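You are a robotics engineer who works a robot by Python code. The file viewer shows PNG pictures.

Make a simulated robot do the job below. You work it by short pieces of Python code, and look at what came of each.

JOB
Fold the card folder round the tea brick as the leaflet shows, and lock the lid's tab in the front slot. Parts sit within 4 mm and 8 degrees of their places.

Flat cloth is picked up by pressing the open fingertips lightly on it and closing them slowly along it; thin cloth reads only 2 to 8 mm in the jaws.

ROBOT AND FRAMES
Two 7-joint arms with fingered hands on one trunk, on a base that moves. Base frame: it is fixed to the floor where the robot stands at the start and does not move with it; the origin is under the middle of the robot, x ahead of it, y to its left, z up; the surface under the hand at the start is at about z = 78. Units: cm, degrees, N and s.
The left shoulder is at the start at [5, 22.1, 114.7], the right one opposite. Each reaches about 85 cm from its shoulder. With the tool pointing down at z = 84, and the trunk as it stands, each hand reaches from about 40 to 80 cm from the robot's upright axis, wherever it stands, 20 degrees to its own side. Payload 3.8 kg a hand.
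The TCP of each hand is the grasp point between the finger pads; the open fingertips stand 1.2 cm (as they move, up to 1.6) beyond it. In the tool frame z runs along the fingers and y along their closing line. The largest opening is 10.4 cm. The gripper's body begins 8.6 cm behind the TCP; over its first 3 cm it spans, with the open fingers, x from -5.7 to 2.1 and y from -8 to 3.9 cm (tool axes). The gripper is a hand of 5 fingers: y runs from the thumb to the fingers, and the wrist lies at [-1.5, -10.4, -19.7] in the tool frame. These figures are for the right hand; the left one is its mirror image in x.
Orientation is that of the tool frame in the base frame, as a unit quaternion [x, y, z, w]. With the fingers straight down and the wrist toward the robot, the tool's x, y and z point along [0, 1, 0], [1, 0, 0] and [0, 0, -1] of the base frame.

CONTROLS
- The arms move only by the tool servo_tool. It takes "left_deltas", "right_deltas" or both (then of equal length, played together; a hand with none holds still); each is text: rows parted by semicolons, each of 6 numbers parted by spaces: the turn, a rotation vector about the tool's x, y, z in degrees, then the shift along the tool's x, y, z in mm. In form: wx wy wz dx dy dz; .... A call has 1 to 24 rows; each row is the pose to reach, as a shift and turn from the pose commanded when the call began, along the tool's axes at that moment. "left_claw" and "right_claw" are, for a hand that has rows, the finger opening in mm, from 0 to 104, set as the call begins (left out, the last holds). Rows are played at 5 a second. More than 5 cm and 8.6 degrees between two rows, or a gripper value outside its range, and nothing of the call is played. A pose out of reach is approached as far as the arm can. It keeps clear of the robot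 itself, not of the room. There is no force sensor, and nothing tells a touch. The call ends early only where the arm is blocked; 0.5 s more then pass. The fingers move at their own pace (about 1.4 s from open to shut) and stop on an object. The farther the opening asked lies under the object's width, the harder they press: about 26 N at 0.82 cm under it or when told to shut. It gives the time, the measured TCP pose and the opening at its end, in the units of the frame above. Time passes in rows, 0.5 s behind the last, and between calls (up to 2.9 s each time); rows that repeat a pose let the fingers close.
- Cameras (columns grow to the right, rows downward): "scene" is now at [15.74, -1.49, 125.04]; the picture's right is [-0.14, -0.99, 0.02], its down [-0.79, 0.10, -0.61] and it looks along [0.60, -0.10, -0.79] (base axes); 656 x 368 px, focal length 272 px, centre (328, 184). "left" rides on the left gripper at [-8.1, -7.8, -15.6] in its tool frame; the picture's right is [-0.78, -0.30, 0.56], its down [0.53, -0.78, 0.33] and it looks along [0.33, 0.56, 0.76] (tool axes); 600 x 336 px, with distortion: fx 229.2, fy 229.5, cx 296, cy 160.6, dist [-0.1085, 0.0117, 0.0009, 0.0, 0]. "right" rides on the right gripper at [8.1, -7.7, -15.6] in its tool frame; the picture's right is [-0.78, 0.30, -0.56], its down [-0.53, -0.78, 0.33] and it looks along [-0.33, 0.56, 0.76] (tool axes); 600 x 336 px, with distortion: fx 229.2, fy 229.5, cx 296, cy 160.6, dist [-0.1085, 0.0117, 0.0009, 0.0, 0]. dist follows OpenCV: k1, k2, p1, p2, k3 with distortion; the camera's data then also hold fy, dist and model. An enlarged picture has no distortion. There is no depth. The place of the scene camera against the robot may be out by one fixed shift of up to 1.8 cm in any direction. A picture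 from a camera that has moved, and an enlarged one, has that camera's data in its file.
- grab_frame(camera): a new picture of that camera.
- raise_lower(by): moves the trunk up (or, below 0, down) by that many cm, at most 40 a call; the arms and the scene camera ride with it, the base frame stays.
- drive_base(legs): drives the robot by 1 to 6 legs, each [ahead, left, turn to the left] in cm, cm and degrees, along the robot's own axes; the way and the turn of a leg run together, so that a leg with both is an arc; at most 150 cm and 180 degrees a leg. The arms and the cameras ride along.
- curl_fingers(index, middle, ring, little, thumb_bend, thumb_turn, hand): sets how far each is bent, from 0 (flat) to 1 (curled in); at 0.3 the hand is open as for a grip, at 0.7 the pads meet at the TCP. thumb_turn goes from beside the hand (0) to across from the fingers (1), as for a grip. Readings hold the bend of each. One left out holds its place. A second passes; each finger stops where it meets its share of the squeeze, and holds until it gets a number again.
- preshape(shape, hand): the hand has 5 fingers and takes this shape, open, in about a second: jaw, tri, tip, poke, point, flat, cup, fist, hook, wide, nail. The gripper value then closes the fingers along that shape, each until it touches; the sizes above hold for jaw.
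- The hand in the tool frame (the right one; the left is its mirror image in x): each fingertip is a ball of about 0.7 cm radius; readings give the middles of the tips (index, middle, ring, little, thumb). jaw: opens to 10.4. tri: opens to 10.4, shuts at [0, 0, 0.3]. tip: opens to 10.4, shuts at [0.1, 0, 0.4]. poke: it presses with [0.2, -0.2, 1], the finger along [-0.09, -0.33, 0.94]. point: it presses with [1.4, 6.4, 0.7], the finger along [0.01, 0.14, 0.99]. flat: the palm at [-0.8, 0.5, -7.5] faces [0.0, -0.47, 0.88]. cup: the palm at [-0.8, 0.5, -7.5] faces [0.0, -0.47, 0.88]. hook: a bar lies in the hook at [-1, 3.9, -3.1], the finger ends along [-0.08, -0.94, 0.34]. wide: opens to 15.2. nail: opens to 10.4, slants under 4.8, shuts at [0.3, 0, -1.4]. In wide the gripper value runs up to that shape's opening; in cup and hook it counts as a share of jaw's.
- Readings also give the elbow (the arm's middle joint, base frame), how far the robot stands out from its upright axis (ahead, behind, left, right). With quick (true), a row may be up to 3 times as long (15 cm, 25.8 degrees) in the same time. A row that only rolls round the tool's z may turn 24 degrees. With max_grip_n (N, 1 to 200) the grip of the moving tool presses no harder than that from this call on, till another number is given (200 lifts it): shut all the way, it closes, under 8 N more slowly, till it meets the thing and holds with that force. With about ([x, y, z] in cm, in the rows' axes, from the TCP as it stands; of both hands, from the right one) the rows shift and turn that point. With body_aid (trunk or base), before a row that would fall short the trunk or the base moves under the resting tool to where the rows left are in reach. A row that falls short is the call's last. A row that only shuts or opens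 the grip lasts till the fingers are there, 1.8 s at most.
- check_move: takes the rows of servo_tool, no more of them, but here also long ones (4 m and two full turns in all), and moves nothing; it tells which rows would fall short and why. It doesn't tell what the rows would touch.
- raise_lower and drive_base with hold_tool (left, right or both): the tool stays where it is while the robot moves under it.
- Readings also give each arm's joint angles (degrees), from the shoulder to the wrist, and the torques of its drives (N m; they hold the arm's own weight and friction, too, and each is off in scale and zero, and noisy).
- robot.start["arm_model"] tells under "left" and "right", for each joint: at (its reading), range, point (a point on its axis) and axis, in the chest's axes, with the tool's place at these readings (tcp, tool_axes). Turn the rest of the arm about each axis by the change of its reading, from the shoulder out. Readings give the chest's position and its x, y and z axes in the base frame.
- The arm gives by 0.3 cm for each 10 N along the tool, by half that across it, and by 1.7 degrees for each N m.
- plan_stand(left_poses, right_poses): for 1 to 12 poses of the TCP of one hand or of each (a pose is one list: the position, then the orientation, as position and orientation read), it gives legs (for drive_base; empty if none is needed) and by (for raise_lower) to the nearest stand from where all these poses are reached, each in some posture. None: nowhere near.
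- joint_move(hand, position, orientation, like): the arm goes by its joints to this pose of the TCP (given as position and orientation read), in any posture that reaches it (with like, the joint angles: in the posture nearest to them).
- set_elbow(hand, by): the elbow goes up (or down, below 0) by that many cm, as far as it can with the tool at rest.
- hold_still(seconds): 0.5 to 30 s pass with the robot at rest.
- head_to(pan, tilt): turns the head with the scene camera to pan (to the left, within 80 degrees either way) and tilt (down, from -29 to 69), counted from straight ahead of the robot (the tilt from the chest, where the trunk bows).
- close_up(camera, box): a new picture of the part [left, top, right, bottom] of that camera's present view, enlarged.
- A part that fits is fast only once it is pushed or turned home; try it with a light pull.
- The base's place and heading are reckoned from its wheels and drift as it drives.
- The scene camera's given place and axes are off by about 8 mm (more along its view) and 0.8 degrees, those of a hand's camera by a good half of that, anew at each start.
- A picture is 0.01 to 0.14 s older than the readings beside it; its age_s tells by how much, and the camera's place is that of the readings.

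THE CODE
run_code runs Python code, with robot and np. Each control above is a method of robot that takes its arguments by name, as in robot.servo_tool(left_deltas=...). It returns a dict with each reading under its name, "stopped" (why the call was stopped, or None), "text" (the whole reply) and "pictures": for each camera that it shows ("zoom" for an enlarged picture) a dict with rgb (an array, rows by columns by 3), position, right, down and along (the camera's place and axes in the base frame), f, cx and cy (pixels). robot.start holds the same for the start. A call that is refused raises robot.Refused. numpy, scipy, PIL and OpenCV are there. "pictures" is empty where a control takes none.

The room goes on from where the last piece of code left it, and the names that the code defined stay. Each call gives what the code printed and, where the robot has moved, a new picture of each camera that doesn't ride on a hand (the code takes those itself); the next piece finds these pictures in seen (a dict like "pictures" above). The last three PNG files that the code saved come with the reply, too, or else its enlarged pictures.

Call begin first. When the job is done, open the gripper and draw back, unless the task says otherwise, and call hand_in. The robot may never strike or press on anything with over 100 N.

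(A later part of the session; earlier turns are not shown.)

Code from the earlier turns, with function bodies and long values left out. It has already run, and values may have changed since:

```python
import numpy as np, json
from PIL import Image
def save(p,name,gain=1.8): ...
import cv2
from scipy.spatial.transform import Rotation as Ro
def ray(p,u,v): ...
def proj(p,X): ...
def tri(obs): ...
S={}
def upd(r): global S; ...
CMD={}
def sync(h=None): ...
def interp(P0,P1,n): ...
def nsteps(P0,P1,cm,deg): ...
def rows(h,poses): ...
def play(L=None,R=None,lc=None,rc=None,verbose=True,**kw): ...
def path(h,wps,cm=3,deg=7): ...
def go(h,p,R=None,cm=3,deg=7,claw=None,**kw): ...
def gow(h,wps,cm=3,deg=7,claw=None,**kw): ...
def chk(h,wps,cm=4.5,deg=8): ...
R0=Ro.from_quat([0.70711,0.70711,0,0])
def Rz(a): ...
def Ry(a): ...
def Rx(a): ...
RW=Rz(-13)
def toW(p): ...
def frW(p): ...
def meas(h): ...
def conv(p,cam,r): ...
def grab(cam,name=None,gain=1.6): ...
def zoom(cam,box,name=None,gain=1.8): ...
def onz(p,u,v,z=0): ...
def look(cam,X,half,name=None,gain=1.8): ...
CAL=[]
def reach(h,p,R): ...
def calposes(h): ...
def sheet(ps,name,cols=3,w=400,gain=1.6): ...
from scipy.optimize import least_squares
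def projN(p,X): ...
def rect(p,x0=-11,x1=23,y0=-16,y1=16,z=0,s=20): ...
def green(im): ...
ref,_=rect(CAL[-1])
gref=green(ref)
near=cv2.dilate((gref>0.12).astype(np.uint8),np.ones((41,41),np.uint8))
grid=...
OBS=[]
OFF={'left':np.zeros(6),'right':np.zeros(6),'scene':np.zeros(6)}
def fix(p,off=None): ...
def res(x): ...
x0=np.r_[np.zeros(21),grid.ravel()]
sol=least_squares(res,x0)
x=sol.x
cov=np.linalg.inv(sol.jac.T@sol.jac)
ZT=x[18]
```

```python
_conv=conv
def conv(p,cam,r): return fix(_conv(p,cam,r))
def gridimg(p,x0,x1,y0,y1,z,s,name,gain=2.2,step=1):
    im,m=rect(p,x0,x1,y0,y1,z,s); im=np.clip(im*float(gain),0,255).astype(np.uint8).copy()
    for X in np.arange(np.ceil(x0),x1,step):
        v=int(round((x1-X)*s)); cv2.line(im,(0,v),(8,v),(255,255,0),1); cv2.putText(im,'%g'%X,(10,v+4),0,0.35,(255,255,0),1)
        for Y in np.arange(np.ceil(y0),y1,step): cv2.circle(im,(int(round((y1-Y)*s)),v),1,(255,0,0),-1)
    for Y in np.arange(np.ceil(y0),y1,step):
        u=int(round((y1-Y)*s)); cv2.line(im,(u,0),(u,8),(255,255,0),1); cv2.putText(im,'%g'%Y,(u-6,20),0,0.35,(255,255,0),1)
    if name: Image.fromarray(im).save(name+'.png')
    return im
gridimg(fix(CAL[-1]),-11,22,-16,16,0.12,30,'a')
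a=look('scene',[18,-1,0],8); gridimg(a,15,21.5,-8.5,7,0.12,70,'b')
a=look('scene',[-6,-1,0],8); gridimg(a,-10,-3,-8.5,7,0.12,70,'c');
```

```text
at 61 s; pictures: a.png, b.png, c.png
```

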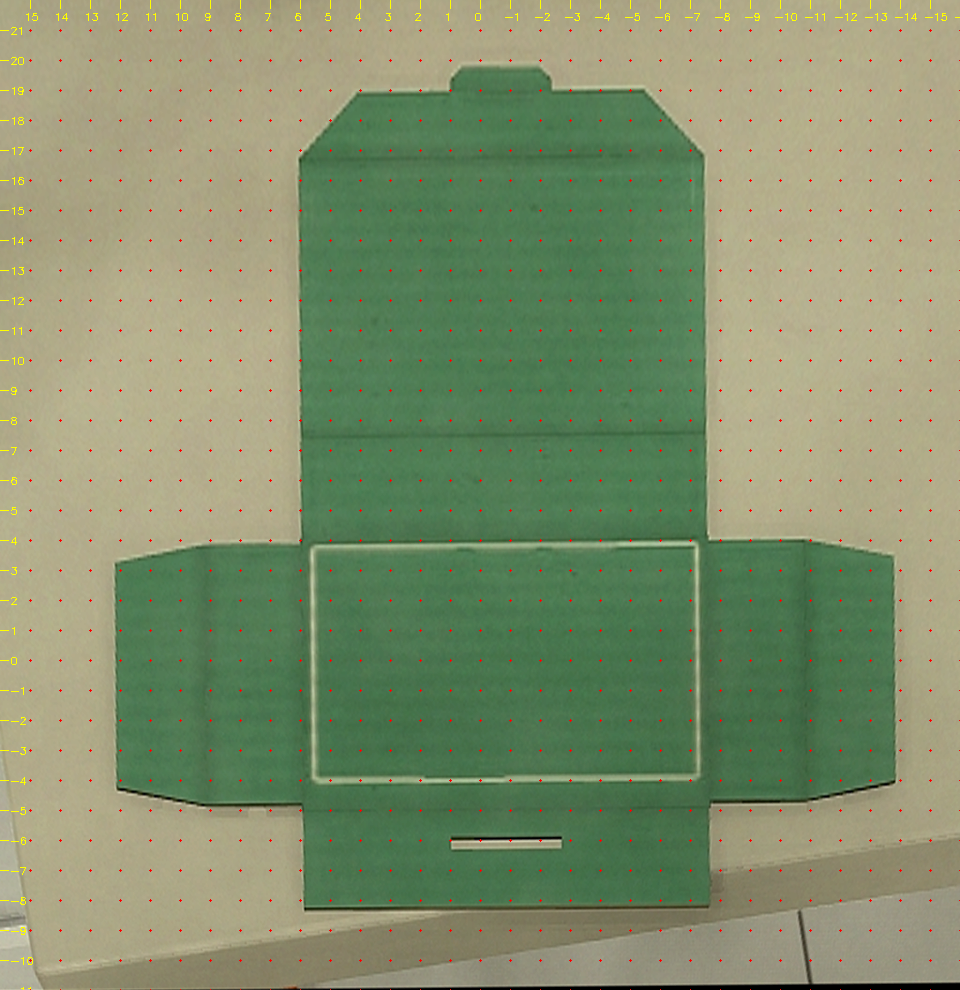

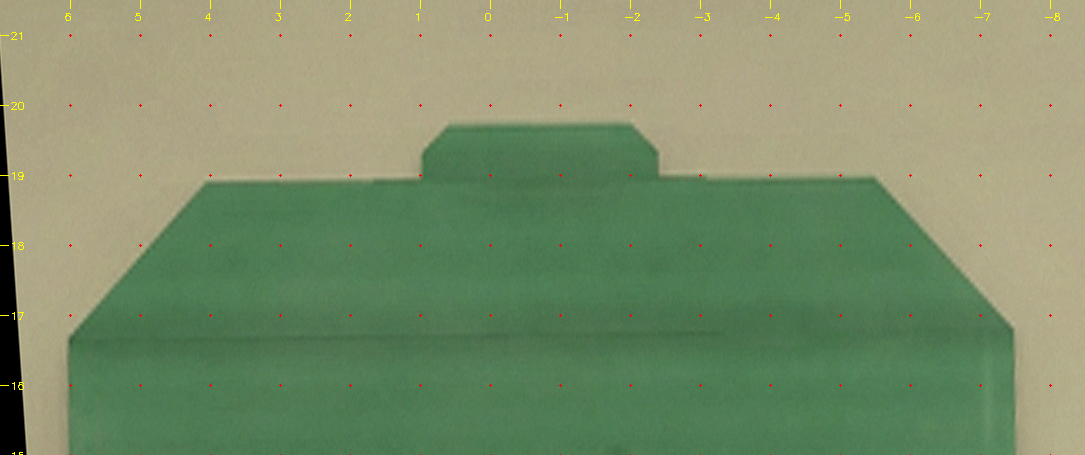

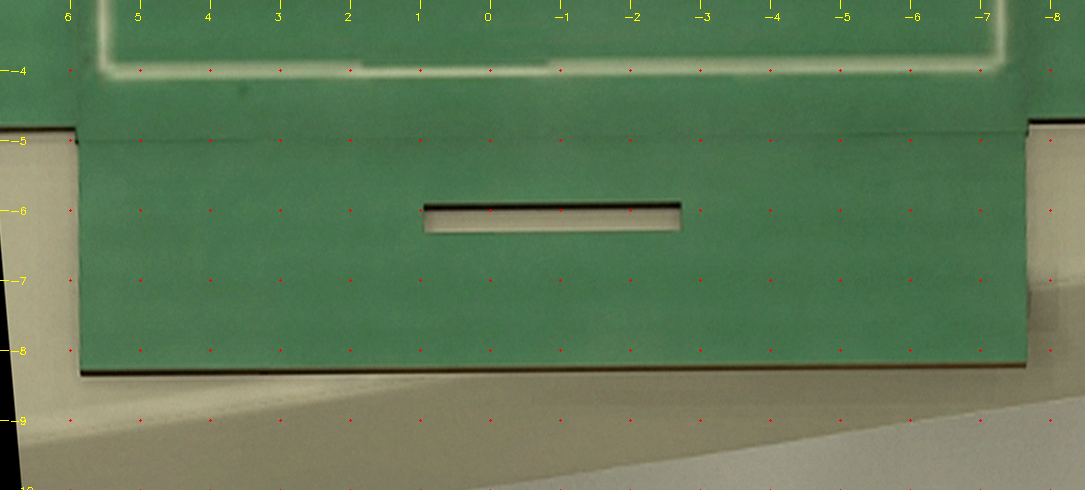

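```python
p=grab('scene'); B=onz(p,469,143,3); print(B)
go('right',[2,-38,16],Rz(20)*R0)
a=look('scene',B,12,'a',2.0); b=look('right',B,14,'b',1.6)
```

```text
[  7.74 -33.99   3.  ]
right at [  1.66 -38.07  16.2 ] err [-0.34 -0.07  0.2 ] rot 0.3 open 10.36
at 62 s; pictures: scene, a.png, b.png
```

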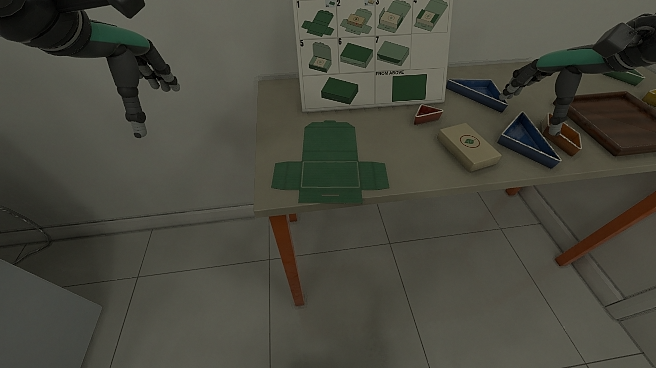

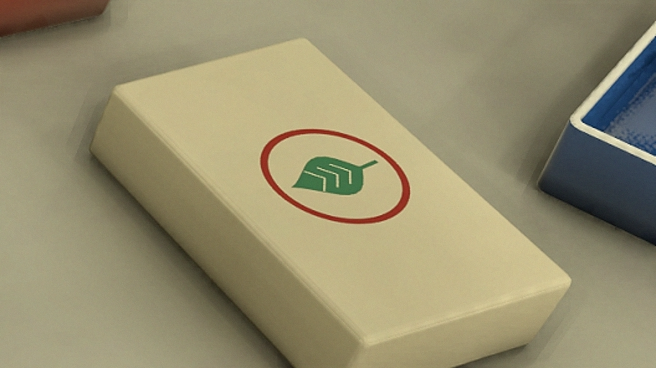

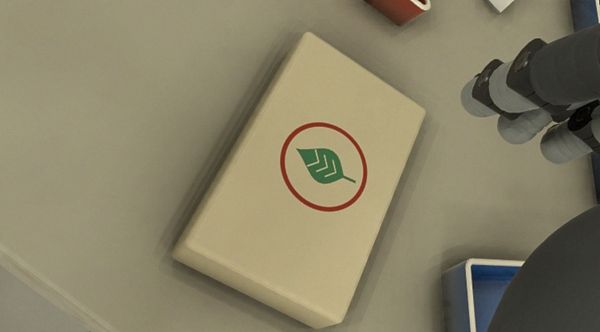

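```python
print('tip',tri([(a,292,186),(b,296,149)])); print('stem',tri([(a,377,162),(b,355,182)]))
zt_=tri([(a,292,186),(b,296,149)])[0][2]
A=gridimg(a,-2,17,-43,-25,3.1,30,None,2.0); Bm=gridimg(b,-2,17,-43,-25,3.1,30,None,1.8)
Image.fromarray(np.hstack([A,Bm])).save('a.png')
print('blue tray corner',tri([(a,572,120),(b,468,260)]))
```

```text
tip (array([  7.8 , -32.94,   2.85]), [array([0.9, 1.1]), array([ 0.3, -1. ])])
stem (array([  9.08, -36.1 ,   2.81]), [array([0.2, 0.2]), array([ 0.1, -0.2])])
blue tray corner (array([ 11.28, -43.37,   2.79]), [array([0.7, 0.6]), array([ 0.1, -0.6])])
at 62 s; pictures: a.png
```

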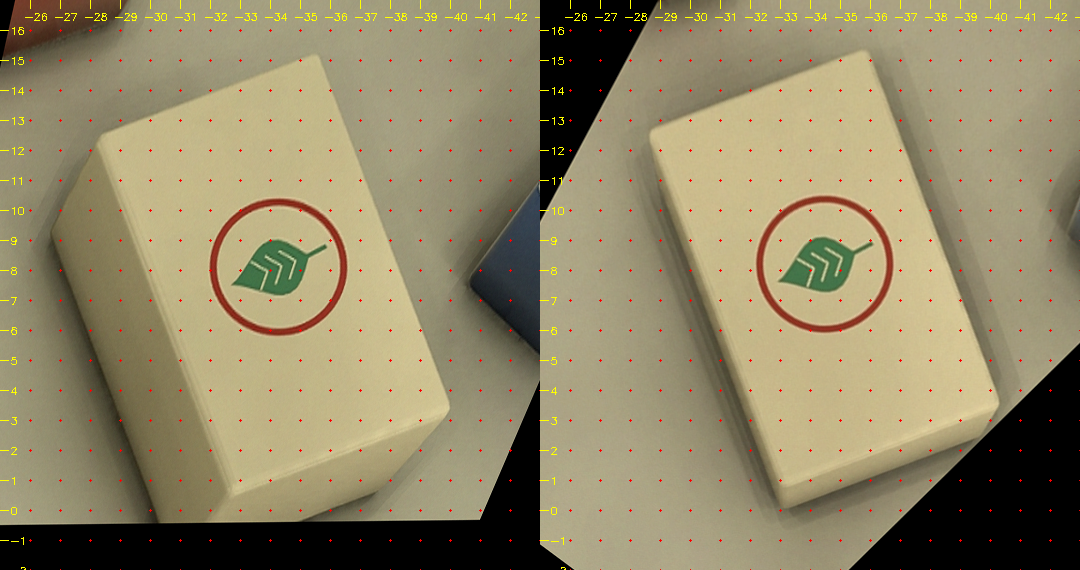

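```python
BC=np.array([8.3,-34.5,0]); Rg=Rz(110.6)*R0
print(chk('right',[(BC+[0,0,12],Rz(65)*R0),(BC+[0,0,12],Rg),(BC+[0,0,2.1],Rg),(BC+[0,0,9],Rg),([0,-1,9],Rz(55)*R0),([0,-1,9],R0),([0,-1,2.2],R0)])['text'])
```

```text
right hand would fall short: row 2, 3, 4, 5 (row 2: the arm is stretched; short by 0.3 cm and 46.0 degrees; another posture of the arm reaches the last pose; with body_aid the robot looks for a place from which the rows are in reach)
right fingertips at the last pose, as now bent (base frame): [[58.4, 9.2, 79.9], [58.1, 7.5, 79.8], [57.7, 5.9, 80.2], [57.2, 4.4, 82.1], [46.9, 11.3, 80.0]]
at 62 s; pictures: scene
```

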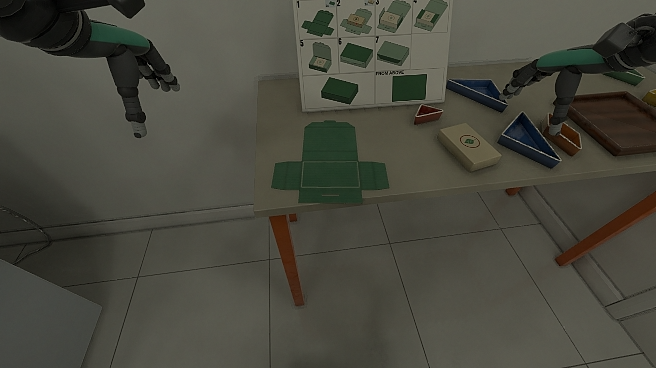

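```python
def bp(p,R): return list(map(float,frW(p)))+list(map(float,(RW*R).as_quat()))
r=robot.plan_stand(right_poses=[bp(BC+[0,0,10],Rg),bp(BC+[0,0,2],Rg),bp([0,-1,9],R0),bp([0,-1,2],R0)]); print(r['text'])
AM=robot.start['arm_model']
def chestW():
    return toW(S['chest position']), RW.inv().as_matrix()@np.array(S['chest axes']).T
def fk(h,q):
    m=AM[h]; pts=np.array(m['point'],float); ax=np.array(m['axis'],float); ax/=np.linalg.norm(ax,axis=1)[:,None]
    Rm=np.eye(3); t=np.zeros(3); J=[]
    for i in range(7):
        J.append((Rm@pts[i]+t,Rm@ax[i]))
        Ri=Ro.from_rotvec(ax[i]*np.radians(q[i]-m['at'][i])).as_matrix()
        t=Rm@(pts[i]-Ri@pts[i])+t; Rm=Rm@Ri
    c,C=chestW()
    return c+C@(Rm@np.array(m['tcp'])+t), Ro.from_matrix(C@Rm@np.array(m['tool_axes']).T), [(c+C@a,C@b) for a,b in J]
for h in('left','right'):
    p_,R_,J=fk(h,S[h+'_joint angles']); print(p_,meas(h)[0],np.degrees((R_.inv()*meas(h)[1]).magnitude()),J[1][0],J[3][0],J[5][0],S[h+'_joint angles'])
```

```text
legs: [[15.0, -7.5, 0.0]]
by: -10.0
[-5.97 26.08 21.93] [-5.95 26.08 22.09] 0.14654321309221016 [-53.16  22.43  36.38] [-39.03  46.36  26.98] [-16.42  27.48  41.67] [56.2, 57.8, -31.6, 117.2, 53.8, -89.9, 39.0]
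[  1.7  -38.18  16.03] [  1.66 -38.07  16.2 ] 0.14024370017782098 [-52.99 -21.79  36.39] [-40.02 -47.97  33.56] [ -7.53 -43.11  35.79] [81.1, 68.8, -68.8, 83.6, 87.7, -58.0, -7.1]
at 62 s; pictures: scene
```

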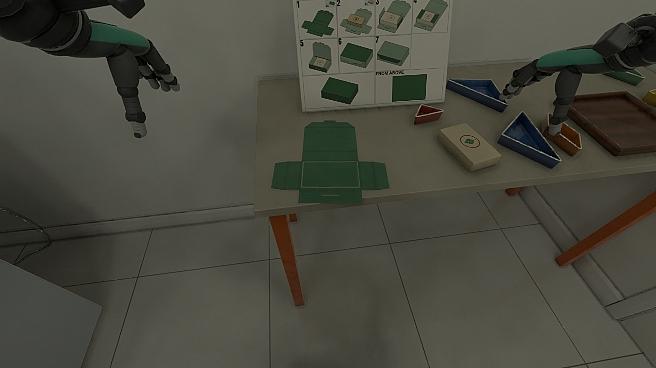

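```python
go('right',[-8,-28,20],Rz(40)*R0)
go('left',[-8,30,22],R0)
r=upd(robot.drive_base(legs=[[14,-10,0]])); print(r['stopped'],S['robot x, y, heading'],S['stands out']); sync()
print(chk('right',[(BC+[0,0,12],Rz(75)*R0),(BC+[0,0,12],Rg),(BC+[0,0,2.1],Rg),(BC+[0,0,9],Rg),([0,-10,9],Rz(55)*R0),([0,-1,9],R0),([0,-1,2.2],R0)])['text'])
```

```text
right at [ -8.32 -28.13  19.94] err [-0.32 -0.13 -0.06] rot 0.4 open 10.36
left at [-8.13 29.9  21.99] err [-0.13 -0.1  -0.01] rot 0.1 open 10.38
None [7.72, 11.1, -12.6] [58.0, 39.0, 56.5, 57.0]
every row is in reach
right fingertips at the last pose, as now bent (base frame): [[58.6, 9.4, 79.7], [58.3, 7.7, 79.6], [57.9, 6.1, 80.1], [57.4, 4.7, 82.0], [47.0, 11.5, 79.8]]
at 67 s; pictures: scene
```

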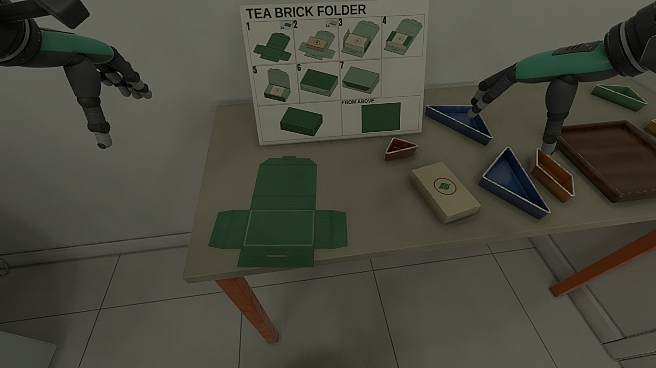

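```python
gow('right',[(BC+[0,0,12],Rg),(BC+[0,0,7],Rg)])
a=look('scene',BC+[0,0,3],16); b=look('right',BC+[0,0,3],16); c=look('scene',[0,-1,0],16)
A=gridimg(a,-2,17,-43,-25,2.95,25,None,2.0); Bm=gridimg(b,-2,17,-43,-25,2.95,25,None,1.8); C=gridimg(c,-9.5,9.5,-10,8,0.12,25,None,2)
Image.fromarray(np.hstack([A,Bm,C])).save('a.png'); save(b,'b.png')
```

```text
right at [  8.16 -34.45   6.84] err [-0.14  0.05 -0.16] rot 0.1 open 10.36
at 71 s; pictures: scene, a.png, b.png
```

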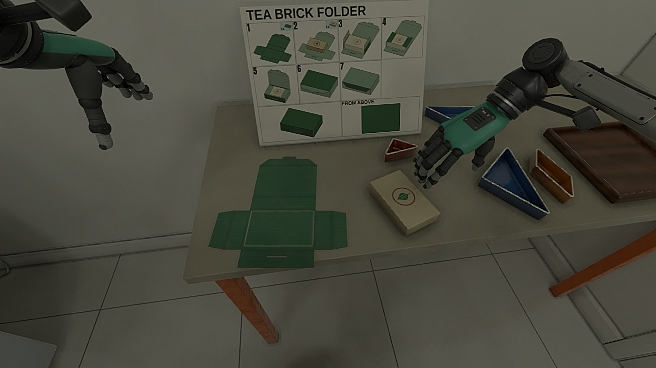

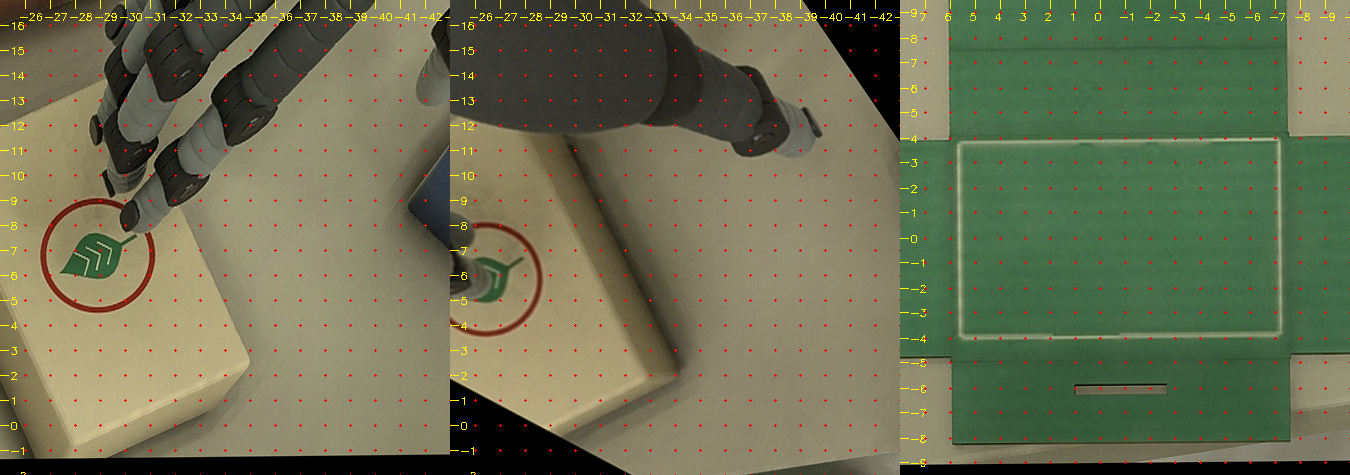

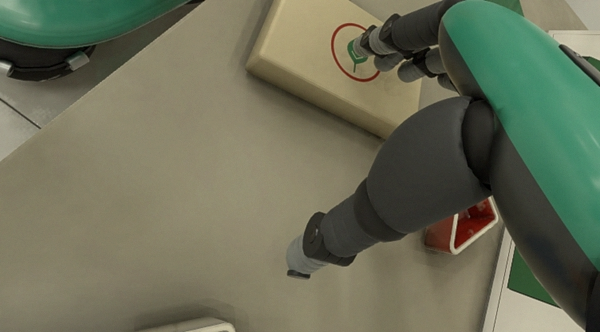

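```python
a0,b0=a,b
go('right',BC+[0,0,12],Rg)
a=look('scene',[6,-28,3],16,'a'); b=look('right',[6,-28,3],16,'b')
print(S['right_joint angles'],S['right_elbow'],S['t'])
```

```text
right at [  8.11 -34.61  11.85] err [-0.19 -0.11 -0.15] rot 0.1 open 10.36
[78.9, 49.8, -67.3, 71.8, 112.8, -93.4, -88.9] [22.9, -35.7, 108.51] 71.7
at 72 s; pictures: scene, a.png, b.png
```

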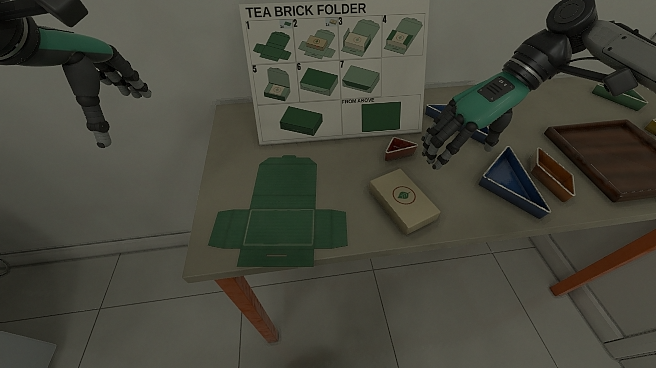

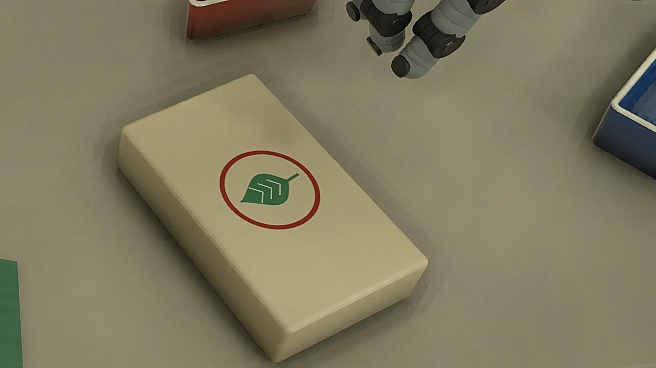

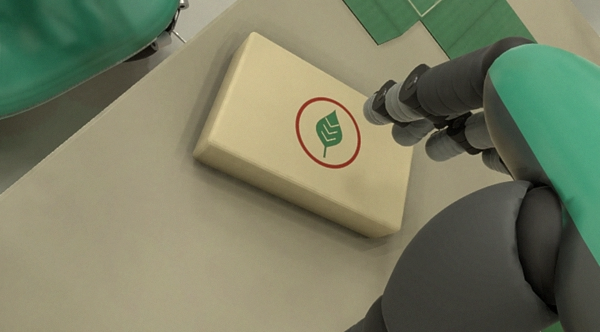

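```python
print('tip',tri([(a,240,202),(b,334,109)])); print('stem',tri([(a,298,174),(b,324,157)]))
A=gridimg(a,-3,15,-36,-19,2.95,30,None,2.0); Bm=gridimg(b,-3,15,-36,-19,2.95,30,None,1.8)
Image.fromarray(np.hstack([A,Bm])).save('a.png')
```

```text
tip (array([  4.78, -23.84,   3.06]), [array([1.3, 2.1]), array([1.8, 0.4])])
stem (array([  6.47, -26.77,   3.07]), [array([0.9, 1.3]), array([1.2, 0.3])])
at 72 s; pictures: a.png
```

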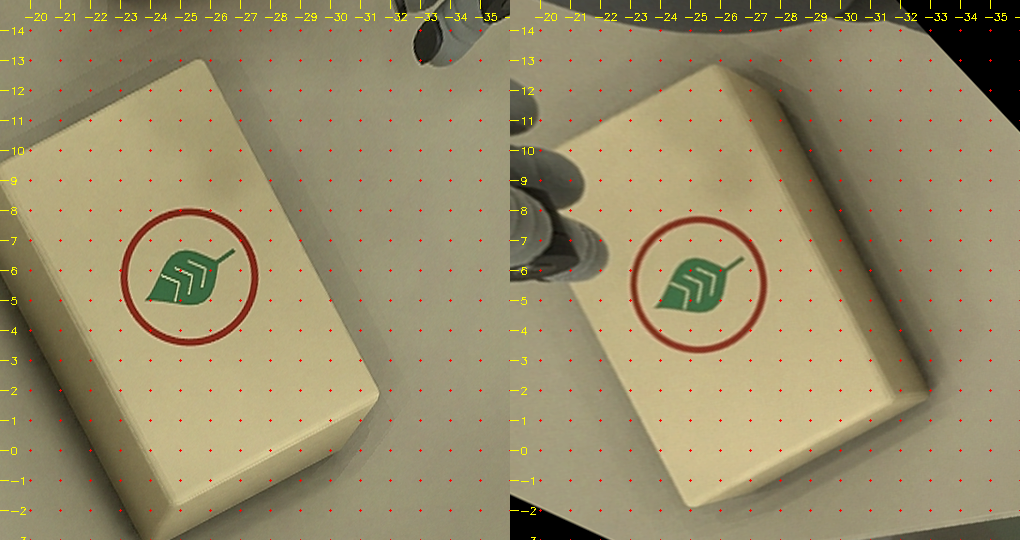

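```python
BC=np.array([5.55,-25.3,0]); Rg=Rz(118.2)*R0
print(chk('right',[(BC+[0,0,12],Rg),(BC+[0,0,2.1],Rg),(BC+[0,0,9],Rg),([0,-10,9],Rz(55)*R0),([0,-1,9],R0),([0,-1,2.2],R0)])['text'])
gow('right',[(BC+[0,0,11],Rg),(BC+[0,0,6],Rg)])
upd(robot.hold_still(seconds=2))
a=look('scene',BC+[0,0,3],16); b=look('right',BC+[0,0,3],16)
A=gridimg(a,-3,15,-34,-17,3,30,None,2.0); Bm=gridimg(b,-3,15,-34,-17,3,30,None,1.8)
Image.fromarray(np.hstack([A,Bm])).save('a.png'); save(b,'b.png'); print(meas('right')[0])
```

```text
every row is in reach
right fingertips at the last pose, as now bent (base frame): [[58.6, 9.4, 79.7], [58.3, 7.7, 79.7], [57.9, 6.1, 80.1], [57.4, 4.7, 82.0], [47.0, 11.5, 79.8]]
right at [  5.45 -24.97   5.8 ] err [-0.1   0.33 -0.2 ] rot 0.2 open 10.36
[  5.45 -25.     5.82]
at 76 s; pictures: scene, a.png, b.png
```

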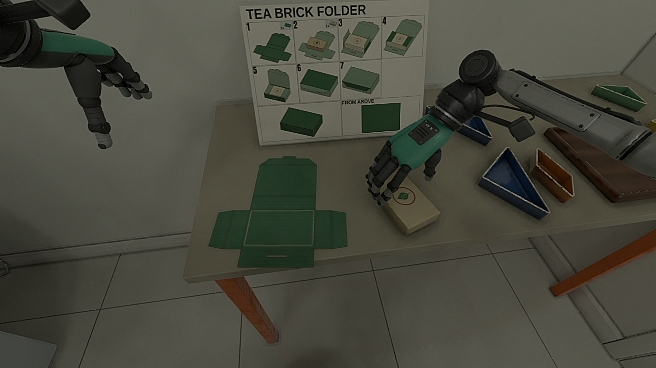

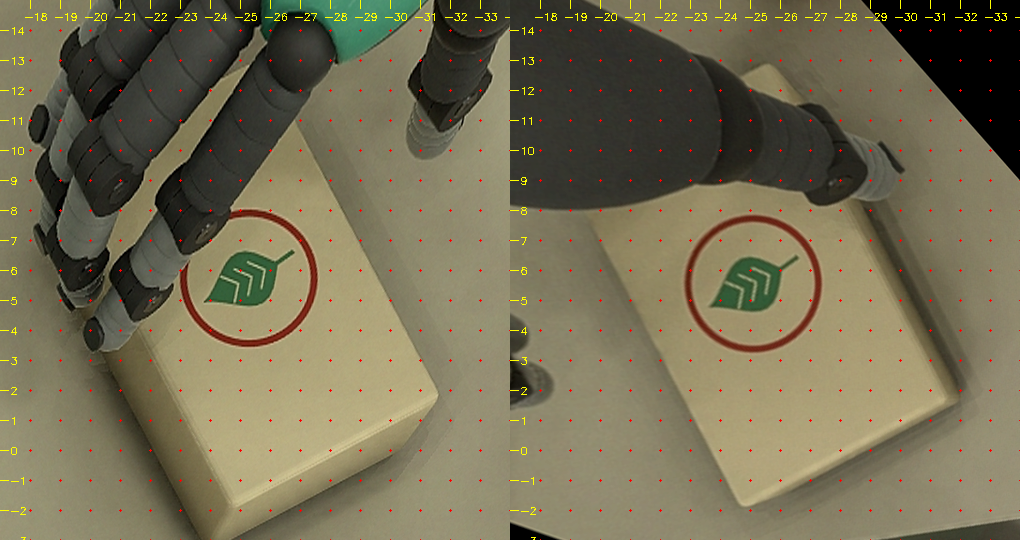

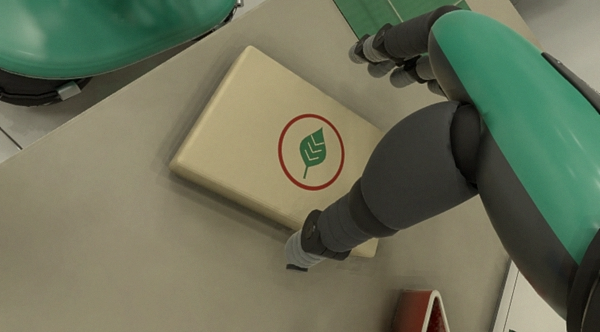

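```python
def fine(h,p,R=None,cm=2,deg=7,n=2,tol=0.07,**kw):
    p=np.array(p,float); R=CMD[h][1] if R is None else R
    for i in range(n):
        sync(h); r=go(h,p,R,cm,deg,verbose=False,**kw); kw.pop('claw',None)
        m=meas(h); e=np.linalg.norm(m[0]-p); er=np.degrees((R.inv()*m[1]).magnitude())
        if r['stopped'] or (e<tol and er<0.4): break
    print(h,'at',m[0],'err',m[0]-p,'rot %.1f'%er,'open',S[h+'_opening']); return r
def claw(h,v,n=1,**kw):
    return play(L=[CMD[h]]*n,lc=v,**kw) if h=='left' else play(R=[CMD[h]]*n,rc=v,**kw)
fine('right',[5.55,-25.2,2.2],Rg,cm=1.2)
claw('right',0,8,max_grip_n=14); print(S['right_fingertips'])
go('right',CMD['right'][0]+[0,0,4],cm=1)
b=look('right',BC+[0,0,6],16,'b'); a=look('scene',BC+[0,0,6],16,'a'); print(S['right_fingertips'])
```

```text
right at [  5.52 -25.14   2.29] err [-0.03  0.06  0.09] rot 0.2 open 10.36
right at [  5.51 -25.17   2.28] err [-0.04  0.03  0.08] rot 0.2 open 7.46
[[0.63, 4.39, 0.37], [-1.08, 4.52, 0.33], [-2.76, 4.39, -0.02], [-4.21, 4.3, -1.23], [0.1, -4.51, 0.35]]
right at [  5.84 -25.38   6.09] err [ 0.29 -0.18 -0.11] rot 0.4 open 7.46
[[0.63, 4.39, 0.37], [-1.08, 4.52, 0.33], [-2.76, 4.39, -0.02], [-4.21, 4.3, -1.23], [0.1, -4.51, 0.35]]
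at 81 s; pictures: scene, b.png, a.png
```

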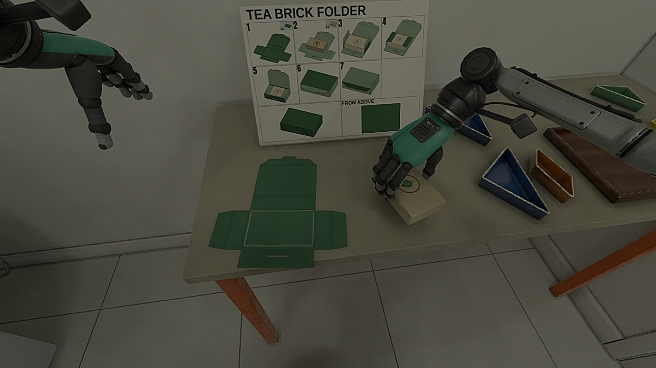

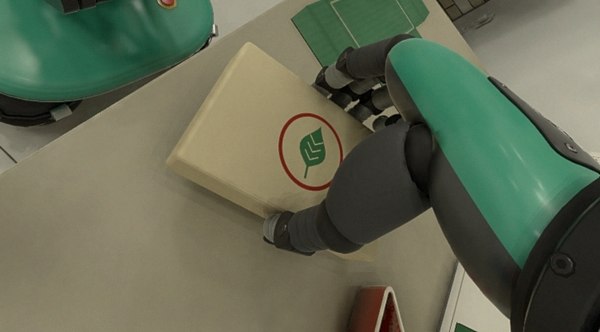

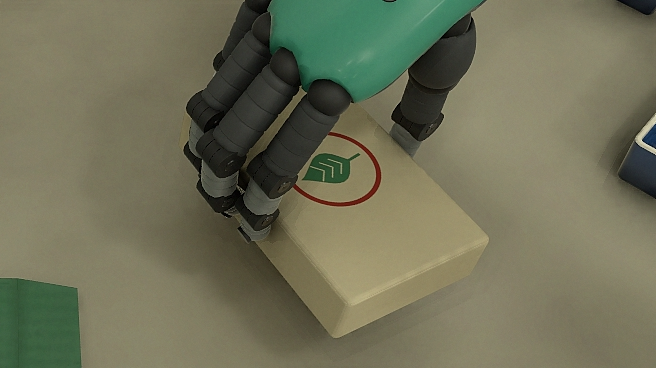

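```python
gow('right',[([4,-22,9],Rg),([0,-10,9],Rz(55)*R0),([0,-0.85,8],Rz(0.4)*R0)],cm=2.5,deg=6)
fine('right',[-0.06,-0.85,3.4],Rz(0.4)*R0,cm=1.2)
def draw(p,segs,name=None,gain=1.8,col=(255,0,255),im=None):
    if im is None: im=np.clip(p['rgb']*float(gain),0,255).astype(np.uint8).copy()
    for s in segs:
        uv=projN(p,s)
        if len(uv)==1: cv2.circle(im,tuple(int(round(x)) for x in uv[0]),2,col,-1)
        else: cv2.polylines(im,[np.round(uv*16).astype(np.int32)],False,col,1,cv2.LINE_AA,4)
    if name: Image.fromarray(im).save(name+'.png')
    return im
def rectseg(cx,cy,z,dx,dy,yaw=0):
    P=np.array([[1,1,0],[1,-1,0],[-1,-1,0],[-1,1,0],[1,1,0]])*[dx/2,dy/2,0]
    return Rz(yaw).apply(P)+[cx,cy,z]
a=look('scene',[0,-1,2],13,'a',2.2); b=look('right',[0,0,2],14,'b',1.8)
zt=meas('right')[0][2]-2.28+3.0
A=gridimg(a,-7,7,-9,8,zt,35,None,2.0); Bm=gridimg(b,-7,7,-9,8,zt,35,None,1.8)
Image.fromarray(np.hstack([A,Bm])).save('c.png')
```

```text
right at [ 0.21 -0.87  8.06] err [ 0.21 -0.02  0.06] rot 0.3 open 7.4
right at [-0.11 -0.72  3.42] err [-0.05  0.13  0.02] rot 0.3 open 7.45
at 88 s; pictures: scene, a.png, b.png, c.png
```

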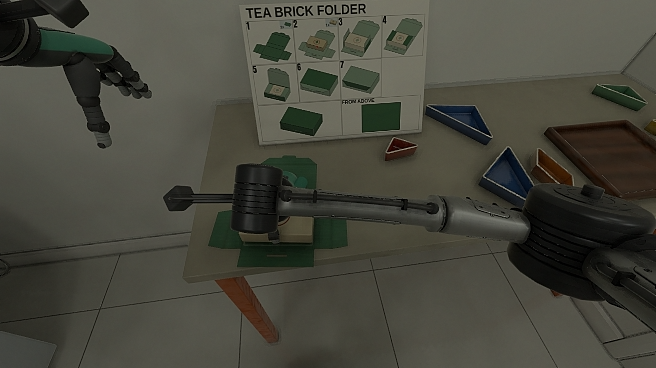

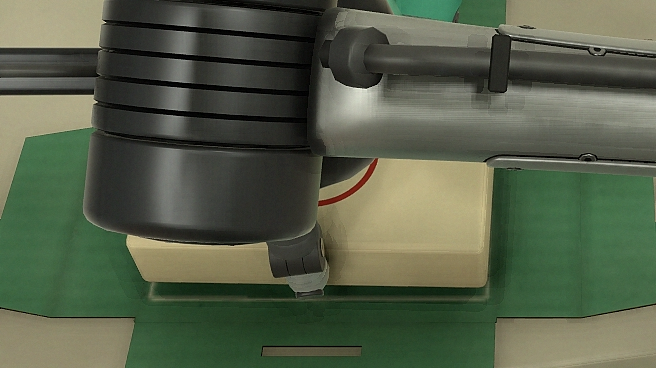

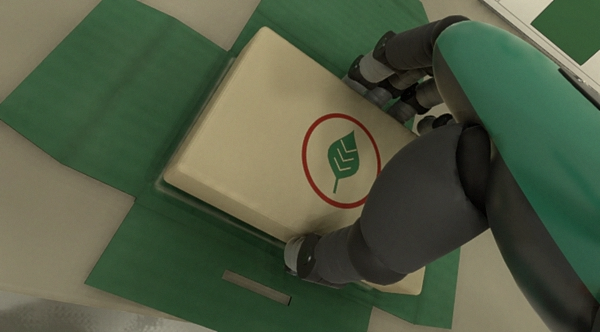

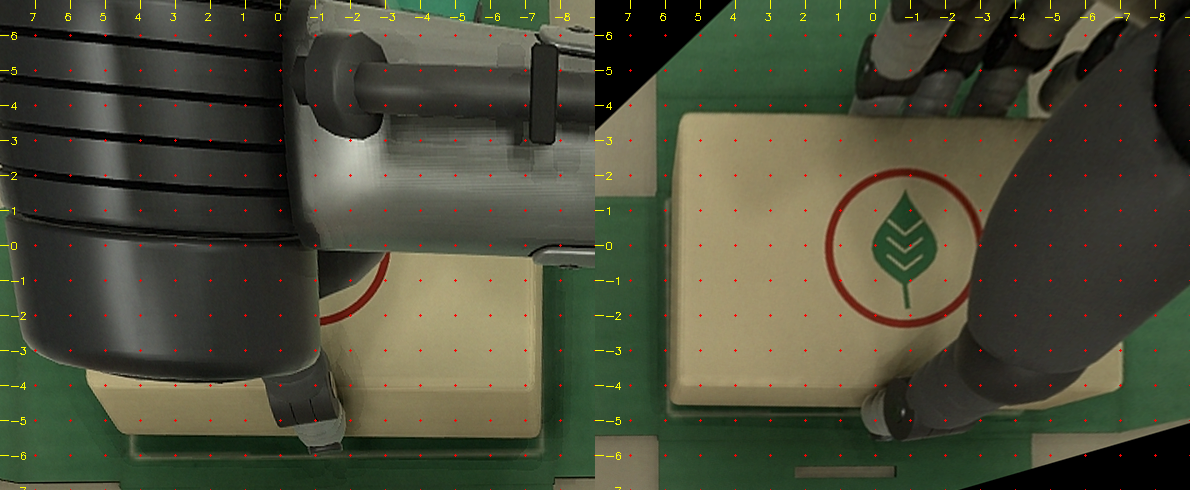

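```python
fine('right',[-0.03,-0.68,2.9],Rz(1.6)*R0,cm=0.5)
go('right',CMD['right'][0]+[0,0,-0.55],cm=0.3)
claw('right',90,4); claw('right',104,3,max_grip_n=200)
go('right',CMD['right'][0]+[0,0,8],cm=1.5)
b=look('right',[0,0,2],16,'b',1.8)
go('right',[-4,-22,18],Rz(20)*R0)
a=look('scene',[0,-1,2],15,'a',2.2)
A=gridimg(a,-7,7,-9,8,3.12,35,None,2.0); Bm=gridimg(b,-7,7,-9,8,3.12,35,None,1.8)
Image.fromarray(np.hstack([A,Bm])).save('c.png')
```

```text
right at [ 0.29 -0.78  2.96] err [ 0.32 -0.1   0.06] rot 0.2 open 7.45
right at [ 0.18 -0.7   2.4 ] err [ 0.21 -0.02  0.05] rot 0.2 open 7.41
right at [ 0.19 -0.69  2.36] err [ 0.22 -0.01  0.01] rot 0.2 open 8.84
right at [ 0.19 -0.69  2.37] err [ 0.22 -0.01  0.02] rot 0.2 open 10.12
right at [ 0.11 -0.74 10.33] err [ 0.14 -0.06 -0.02] rot 0.2 open 10.12
right at [ -3.97 -22.16  17.96] err [ 0.03 -0.16 -0.04] rot 0.9 open 10.12
at 97 s; pictures: scene, b.png, a.png, c.png
```

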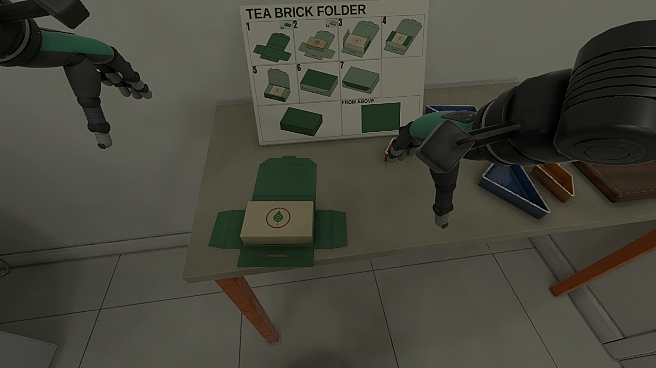

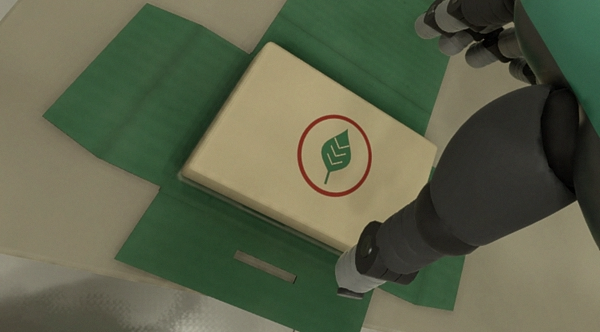

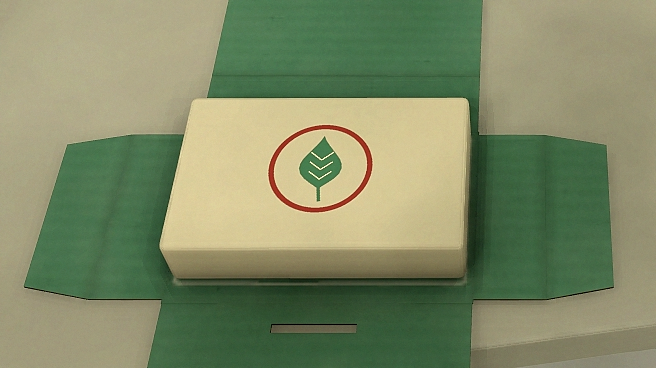

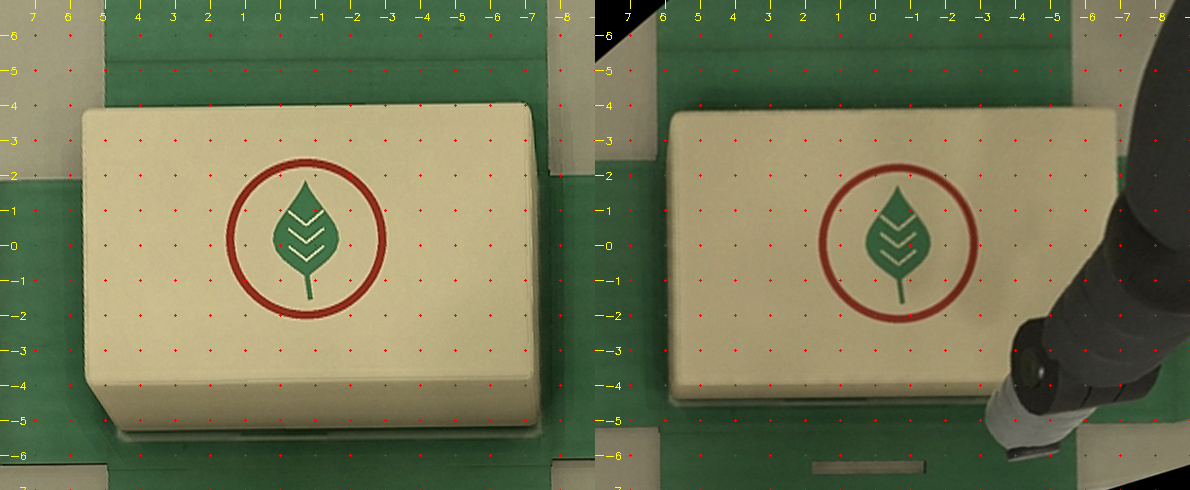

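```python
r=upd(robot.drive_base(legs=[[-12,9.3,0]])); print(r['stopped'],S['robot x, y, heading'],toW(S['robot x, y, heading'][:2]+[78])); sync()
go('left',[-8,32,22],R0)
go('right',[-8,-4,20],Rz(90)*Ry(-30)*R0)
upd(robot.preshape(shape='nail',hand='right')); sync('right')
claw('right',40,6); print(S['right_fingertips'],S['right_bend'])
a=look('scene',meas('right')[0],10,'a',2.5); b=look('right',meas('right')[0],9,'b',2)
```

```text
None [-1.86, 23.43, -12.6] [-56.25  -0.23   0.  ]
left at [-7.99 32.21 21.88] err [ 0.01  0.21 -0.12] rot 0.4 open 10.38
right at [-7.93 -4.08 19.89] err [ 0.07 -0.08 -0.11] rot 0.3 open 10.12
right at [-7.92 -4.08 19.86] err [-0.    0.01 -0.01] rot 0.0 open 4.05
[[0.08, 2.67, -1.33], [-0.96, -0.37, -4.66], [-2.51, -0.72, -5.53], [-3.63, -0.71, -6.13], [0.13, -2.76, -1.55]] [0.64, 0.93, 0.95, 0.96, 0.43, 1.0]
at 106 s; pictures: scene, a.png, b.png
```

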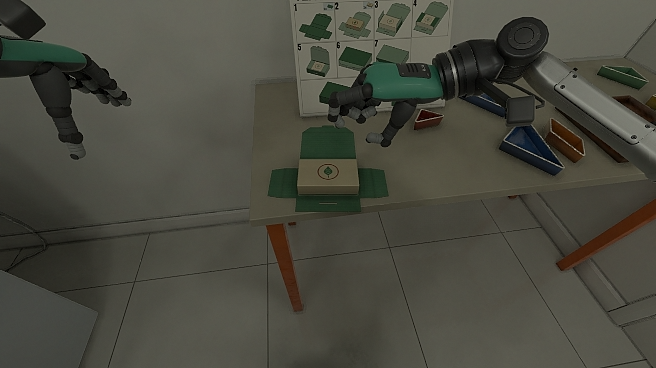

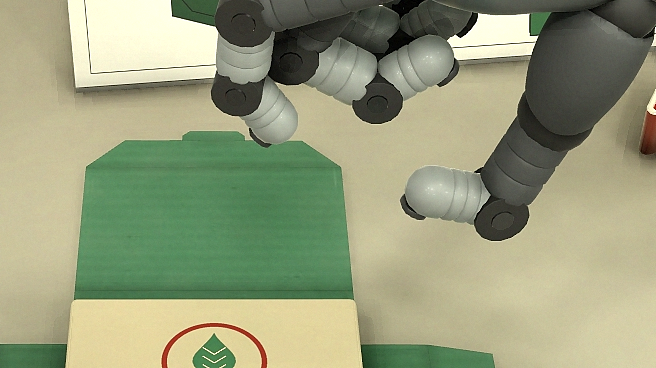

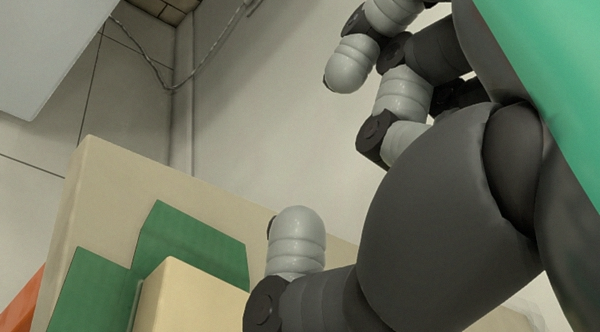

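```python
Rv=Ry(25)*Rz(90)*Ry(-30)*R0
print(reach('right',[-12,-1,36],Rv))
go('right',[-12,-1,36],Rv)
upd(robot.head_to(pan=0,tilt=22))
def toolrect(p,h,y0,y1,z0,z1,x=0,s=60,name=None,gain=2.5):
    P,R=meas(h); ys=y1-np.arange(int((y1-y0)*s))/s; zs=z0+np.arange(int((z1-z0)*s))/s
    ZZ,YY=np.meshgrid(zs,ys,indexing='ij')
    X=P+R.apply(np.stack([np.full(ZZ.size,x),YY.ravel(),ZZ.ravel()],1))
    uv=projN(p,X).astype(np.float32)
    im=cv2.remap(p['rgb'],uv[:,0].reshape(ZZ.shape),uv[:,1].reshape(ZZ.shape),cv2.INTER_CUBIC)
    im=np.clip(im*float(gain),0,255).astype(np.uint8).copy()
    for Z in np.arange(np.ceil(z0),z1):
        v=int(round((Z-z0)*s)); cv2.putText(im,'%g'%Z,(2,v+4),0,0.4,(255,255,0),1)
        for Y in np.arange(np.ceil(y0),y1): cv2.circle(im,(int(round((y1-Y)*s)),v),1,(255,0,0),-1)
    for Y in np.arange(np.ceil(y0),y1): cv2.putText(im,'%g'%Y,(int(round((y1-Y)*s))-6,12),0,0.4,(255,255,0),1)
    for t in S[h+'_fingertips']: cv2.circle(im,(int(round((y1-t[1])*s)),int(round((t[2]-z0)*s))),int(0.7*s),(0,255,255),1)
    if name: Image.fromarray(im).save(name+'.png')
    return im
P,R=meas('right')
a=look('scene',P+R.apply([0,0,-2]),8.5); print(R.inv().apply(a['position']-P))
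toolrect(a,'right',-7,7,-6,2,0.1,80,'a');
claw('right',10,6); print(S['right_fingertips'],S['right_bend'])
a=look('scene',P+R.apply([0,0,-2]),7); toolrect(a,'right',-7,7,-6,2,0.1,80,'b');
```

```text
(True, 'every row is in reach\nright fingertips at the last pose, as now bent (base frame): [[42.4, 14.2, 116.3], [42.9, 9.6, 117.2], [44.4, 8.5, 117.0], [45.4, 7.9, 117.0], [40.2, 9.7, 114.0]]')
right at [-11.96  -0.83  35.93] err [ 0.04  0.17 -0.07] rot 0.2 open 4.05
[29.21  1.26 -1.76]
right at [-11.9   -0.98  35.91] err [ 0.1   0.02 -0.09] rot 0.1 open 1.07
[[0.35, 1.28, -1.43], [-0.96, -0.37, -4.66], [-2.51, -0.72, -5.53], [-3.55, -0.8, -6.21], [0.31, -1.35, -1.49]] [0.74, 0.93, 0.95, 0.96, 0.5, 1.0]
at 111 s; pictures: scene, a.png, b.png
```

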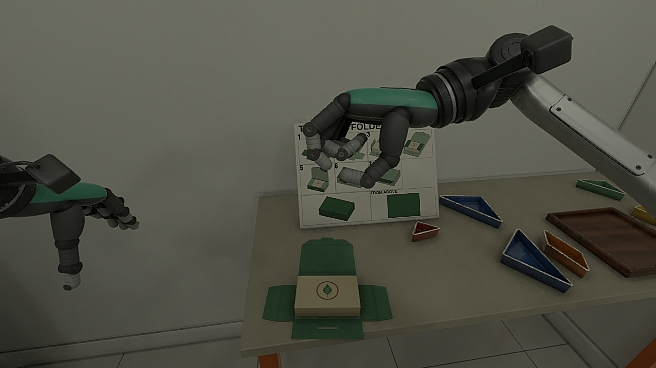

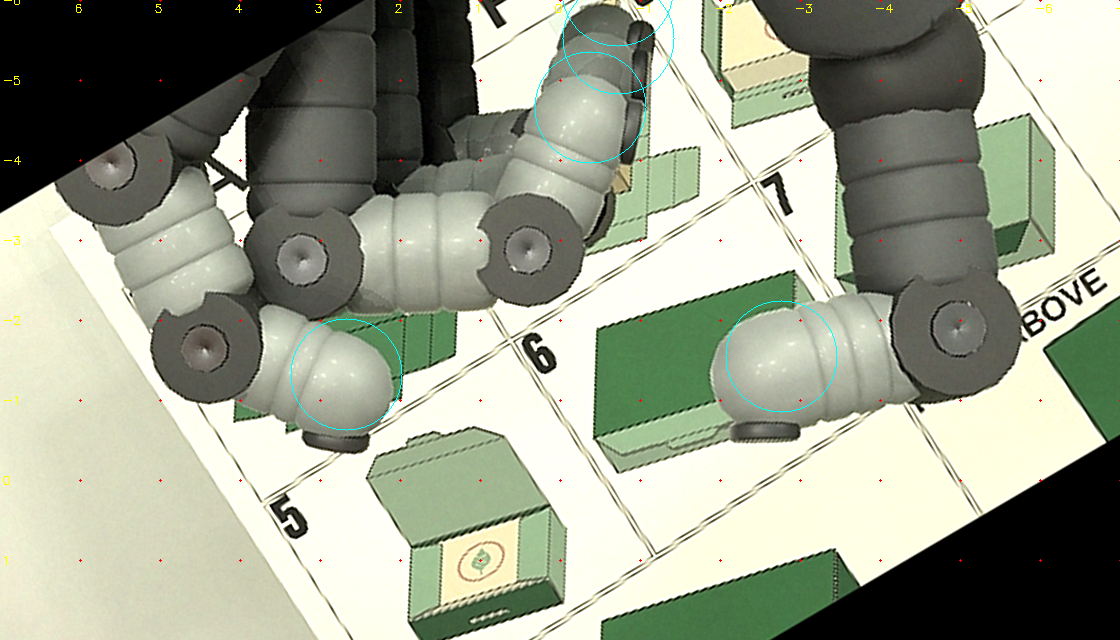

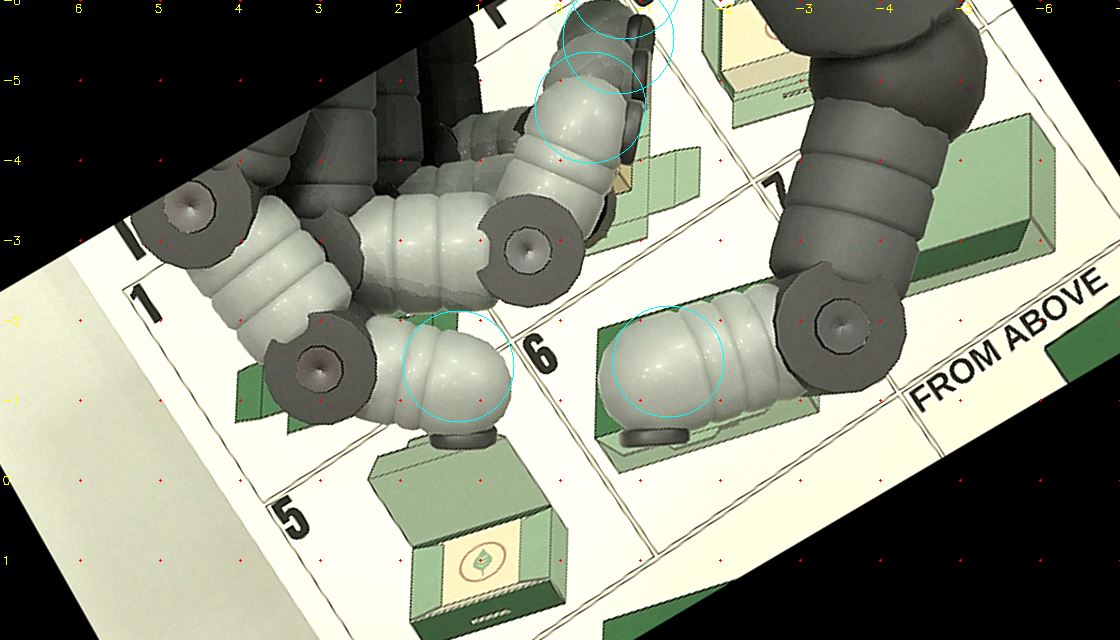

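```python
def side(tag):
    P,R=meas('right'); p=look('scene',P+R.apply([0,1,-4]),16)
    im=toolrect(p,'right',-10,12,-13,3,0.1,25); cv2.putText(im,tag,(30,390),0,0.6,(255,0,0),2)
    print(tag,S['right_fingertips'],S['right_bend']); return im
ims=[]
claw('right',104,6); ims.append(side('nail104'))
for sh in ['jaw','poke','point','wide']:
    upd(robot.preshape(shape=sh,hand='right')); ims.append(side(sh))
upd(robot.preshape(shape='jaw',hand='right'))
upd(robot.curl_fingers(index=0,middle=0,ring=0,little=0,thumb_bend=0.6,hand='right')); ims.append(side('flat+thumb.6'))
Image.fromarray(np.vstack([np.hstack(ims[:3]),np.hstack(ims[3:])])).save('a.png')
```

```text
right at [-11.9   -0.98  35.91] err [ 0.1   0.02 -0.09] rot 0.1 open 10.01
nail104 [[-0.02, 5.37, 0.36], [-0.96, -0.37, -4.66], [-2.51, -0.72, -5.53], [-3.55, -0.8, -6.21], [0.1, -5.95, 0.15]] [0.33, 0.93, 0.95, 0.96, 0.33, 0.97]
jaw [[0.61, 5.8, 0.23], [-1.09, 5.47, 0.35], [-2.77, 5.39, 0.17], [-4.21, 4.69, -1.43], [-0.07, -6.05, 0.18]] [0.3, 0.33, 0.34, 0.42, 0.3, 0.97]
poke [[0.23, 0.6, 0.44], [-0.89, -0.18, -4.51], [-2.5, -0.72, -5.17], [-3.68, -0.94, -5.78], [1.12, 0.09, -3.82]] [0.69, 0.92, 0.93, 0.93, 1.0, 0.94]
point [[1.49, 6.8, -0.19], [-1.0, -0.79, -5.22], [-2.46, -0.99, -6.01], [-3.63, -1.1, -6.11], [1.78, 3.34, -2.73]] [0.25, 0.97, 0.98, 0.96, 1.0, 0.59]
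wide [[0.56, 8.17, -1.4], [-1.11, 7.96, -1.07], [-2.83, 7.94, -1.39], [-4.52, 6.93, -2.86], [0.35, -8.05, -1.31]] [0.14, 0.18, 0.16, 0.12, 0.0, 0.81]
flat+thumb.6 [[1.13, 9.0, -1.79], [-1.08, 9.94, -1.34], [-3.25, 9.79, -2.43], [-5.32, 7.67, -3.62], [0.61, -2.38, 0.27]] [0.06, 0.04, 0.0, 0.01, 0.38, 1.0]
at 122 s; pictures: scene, a.png
```

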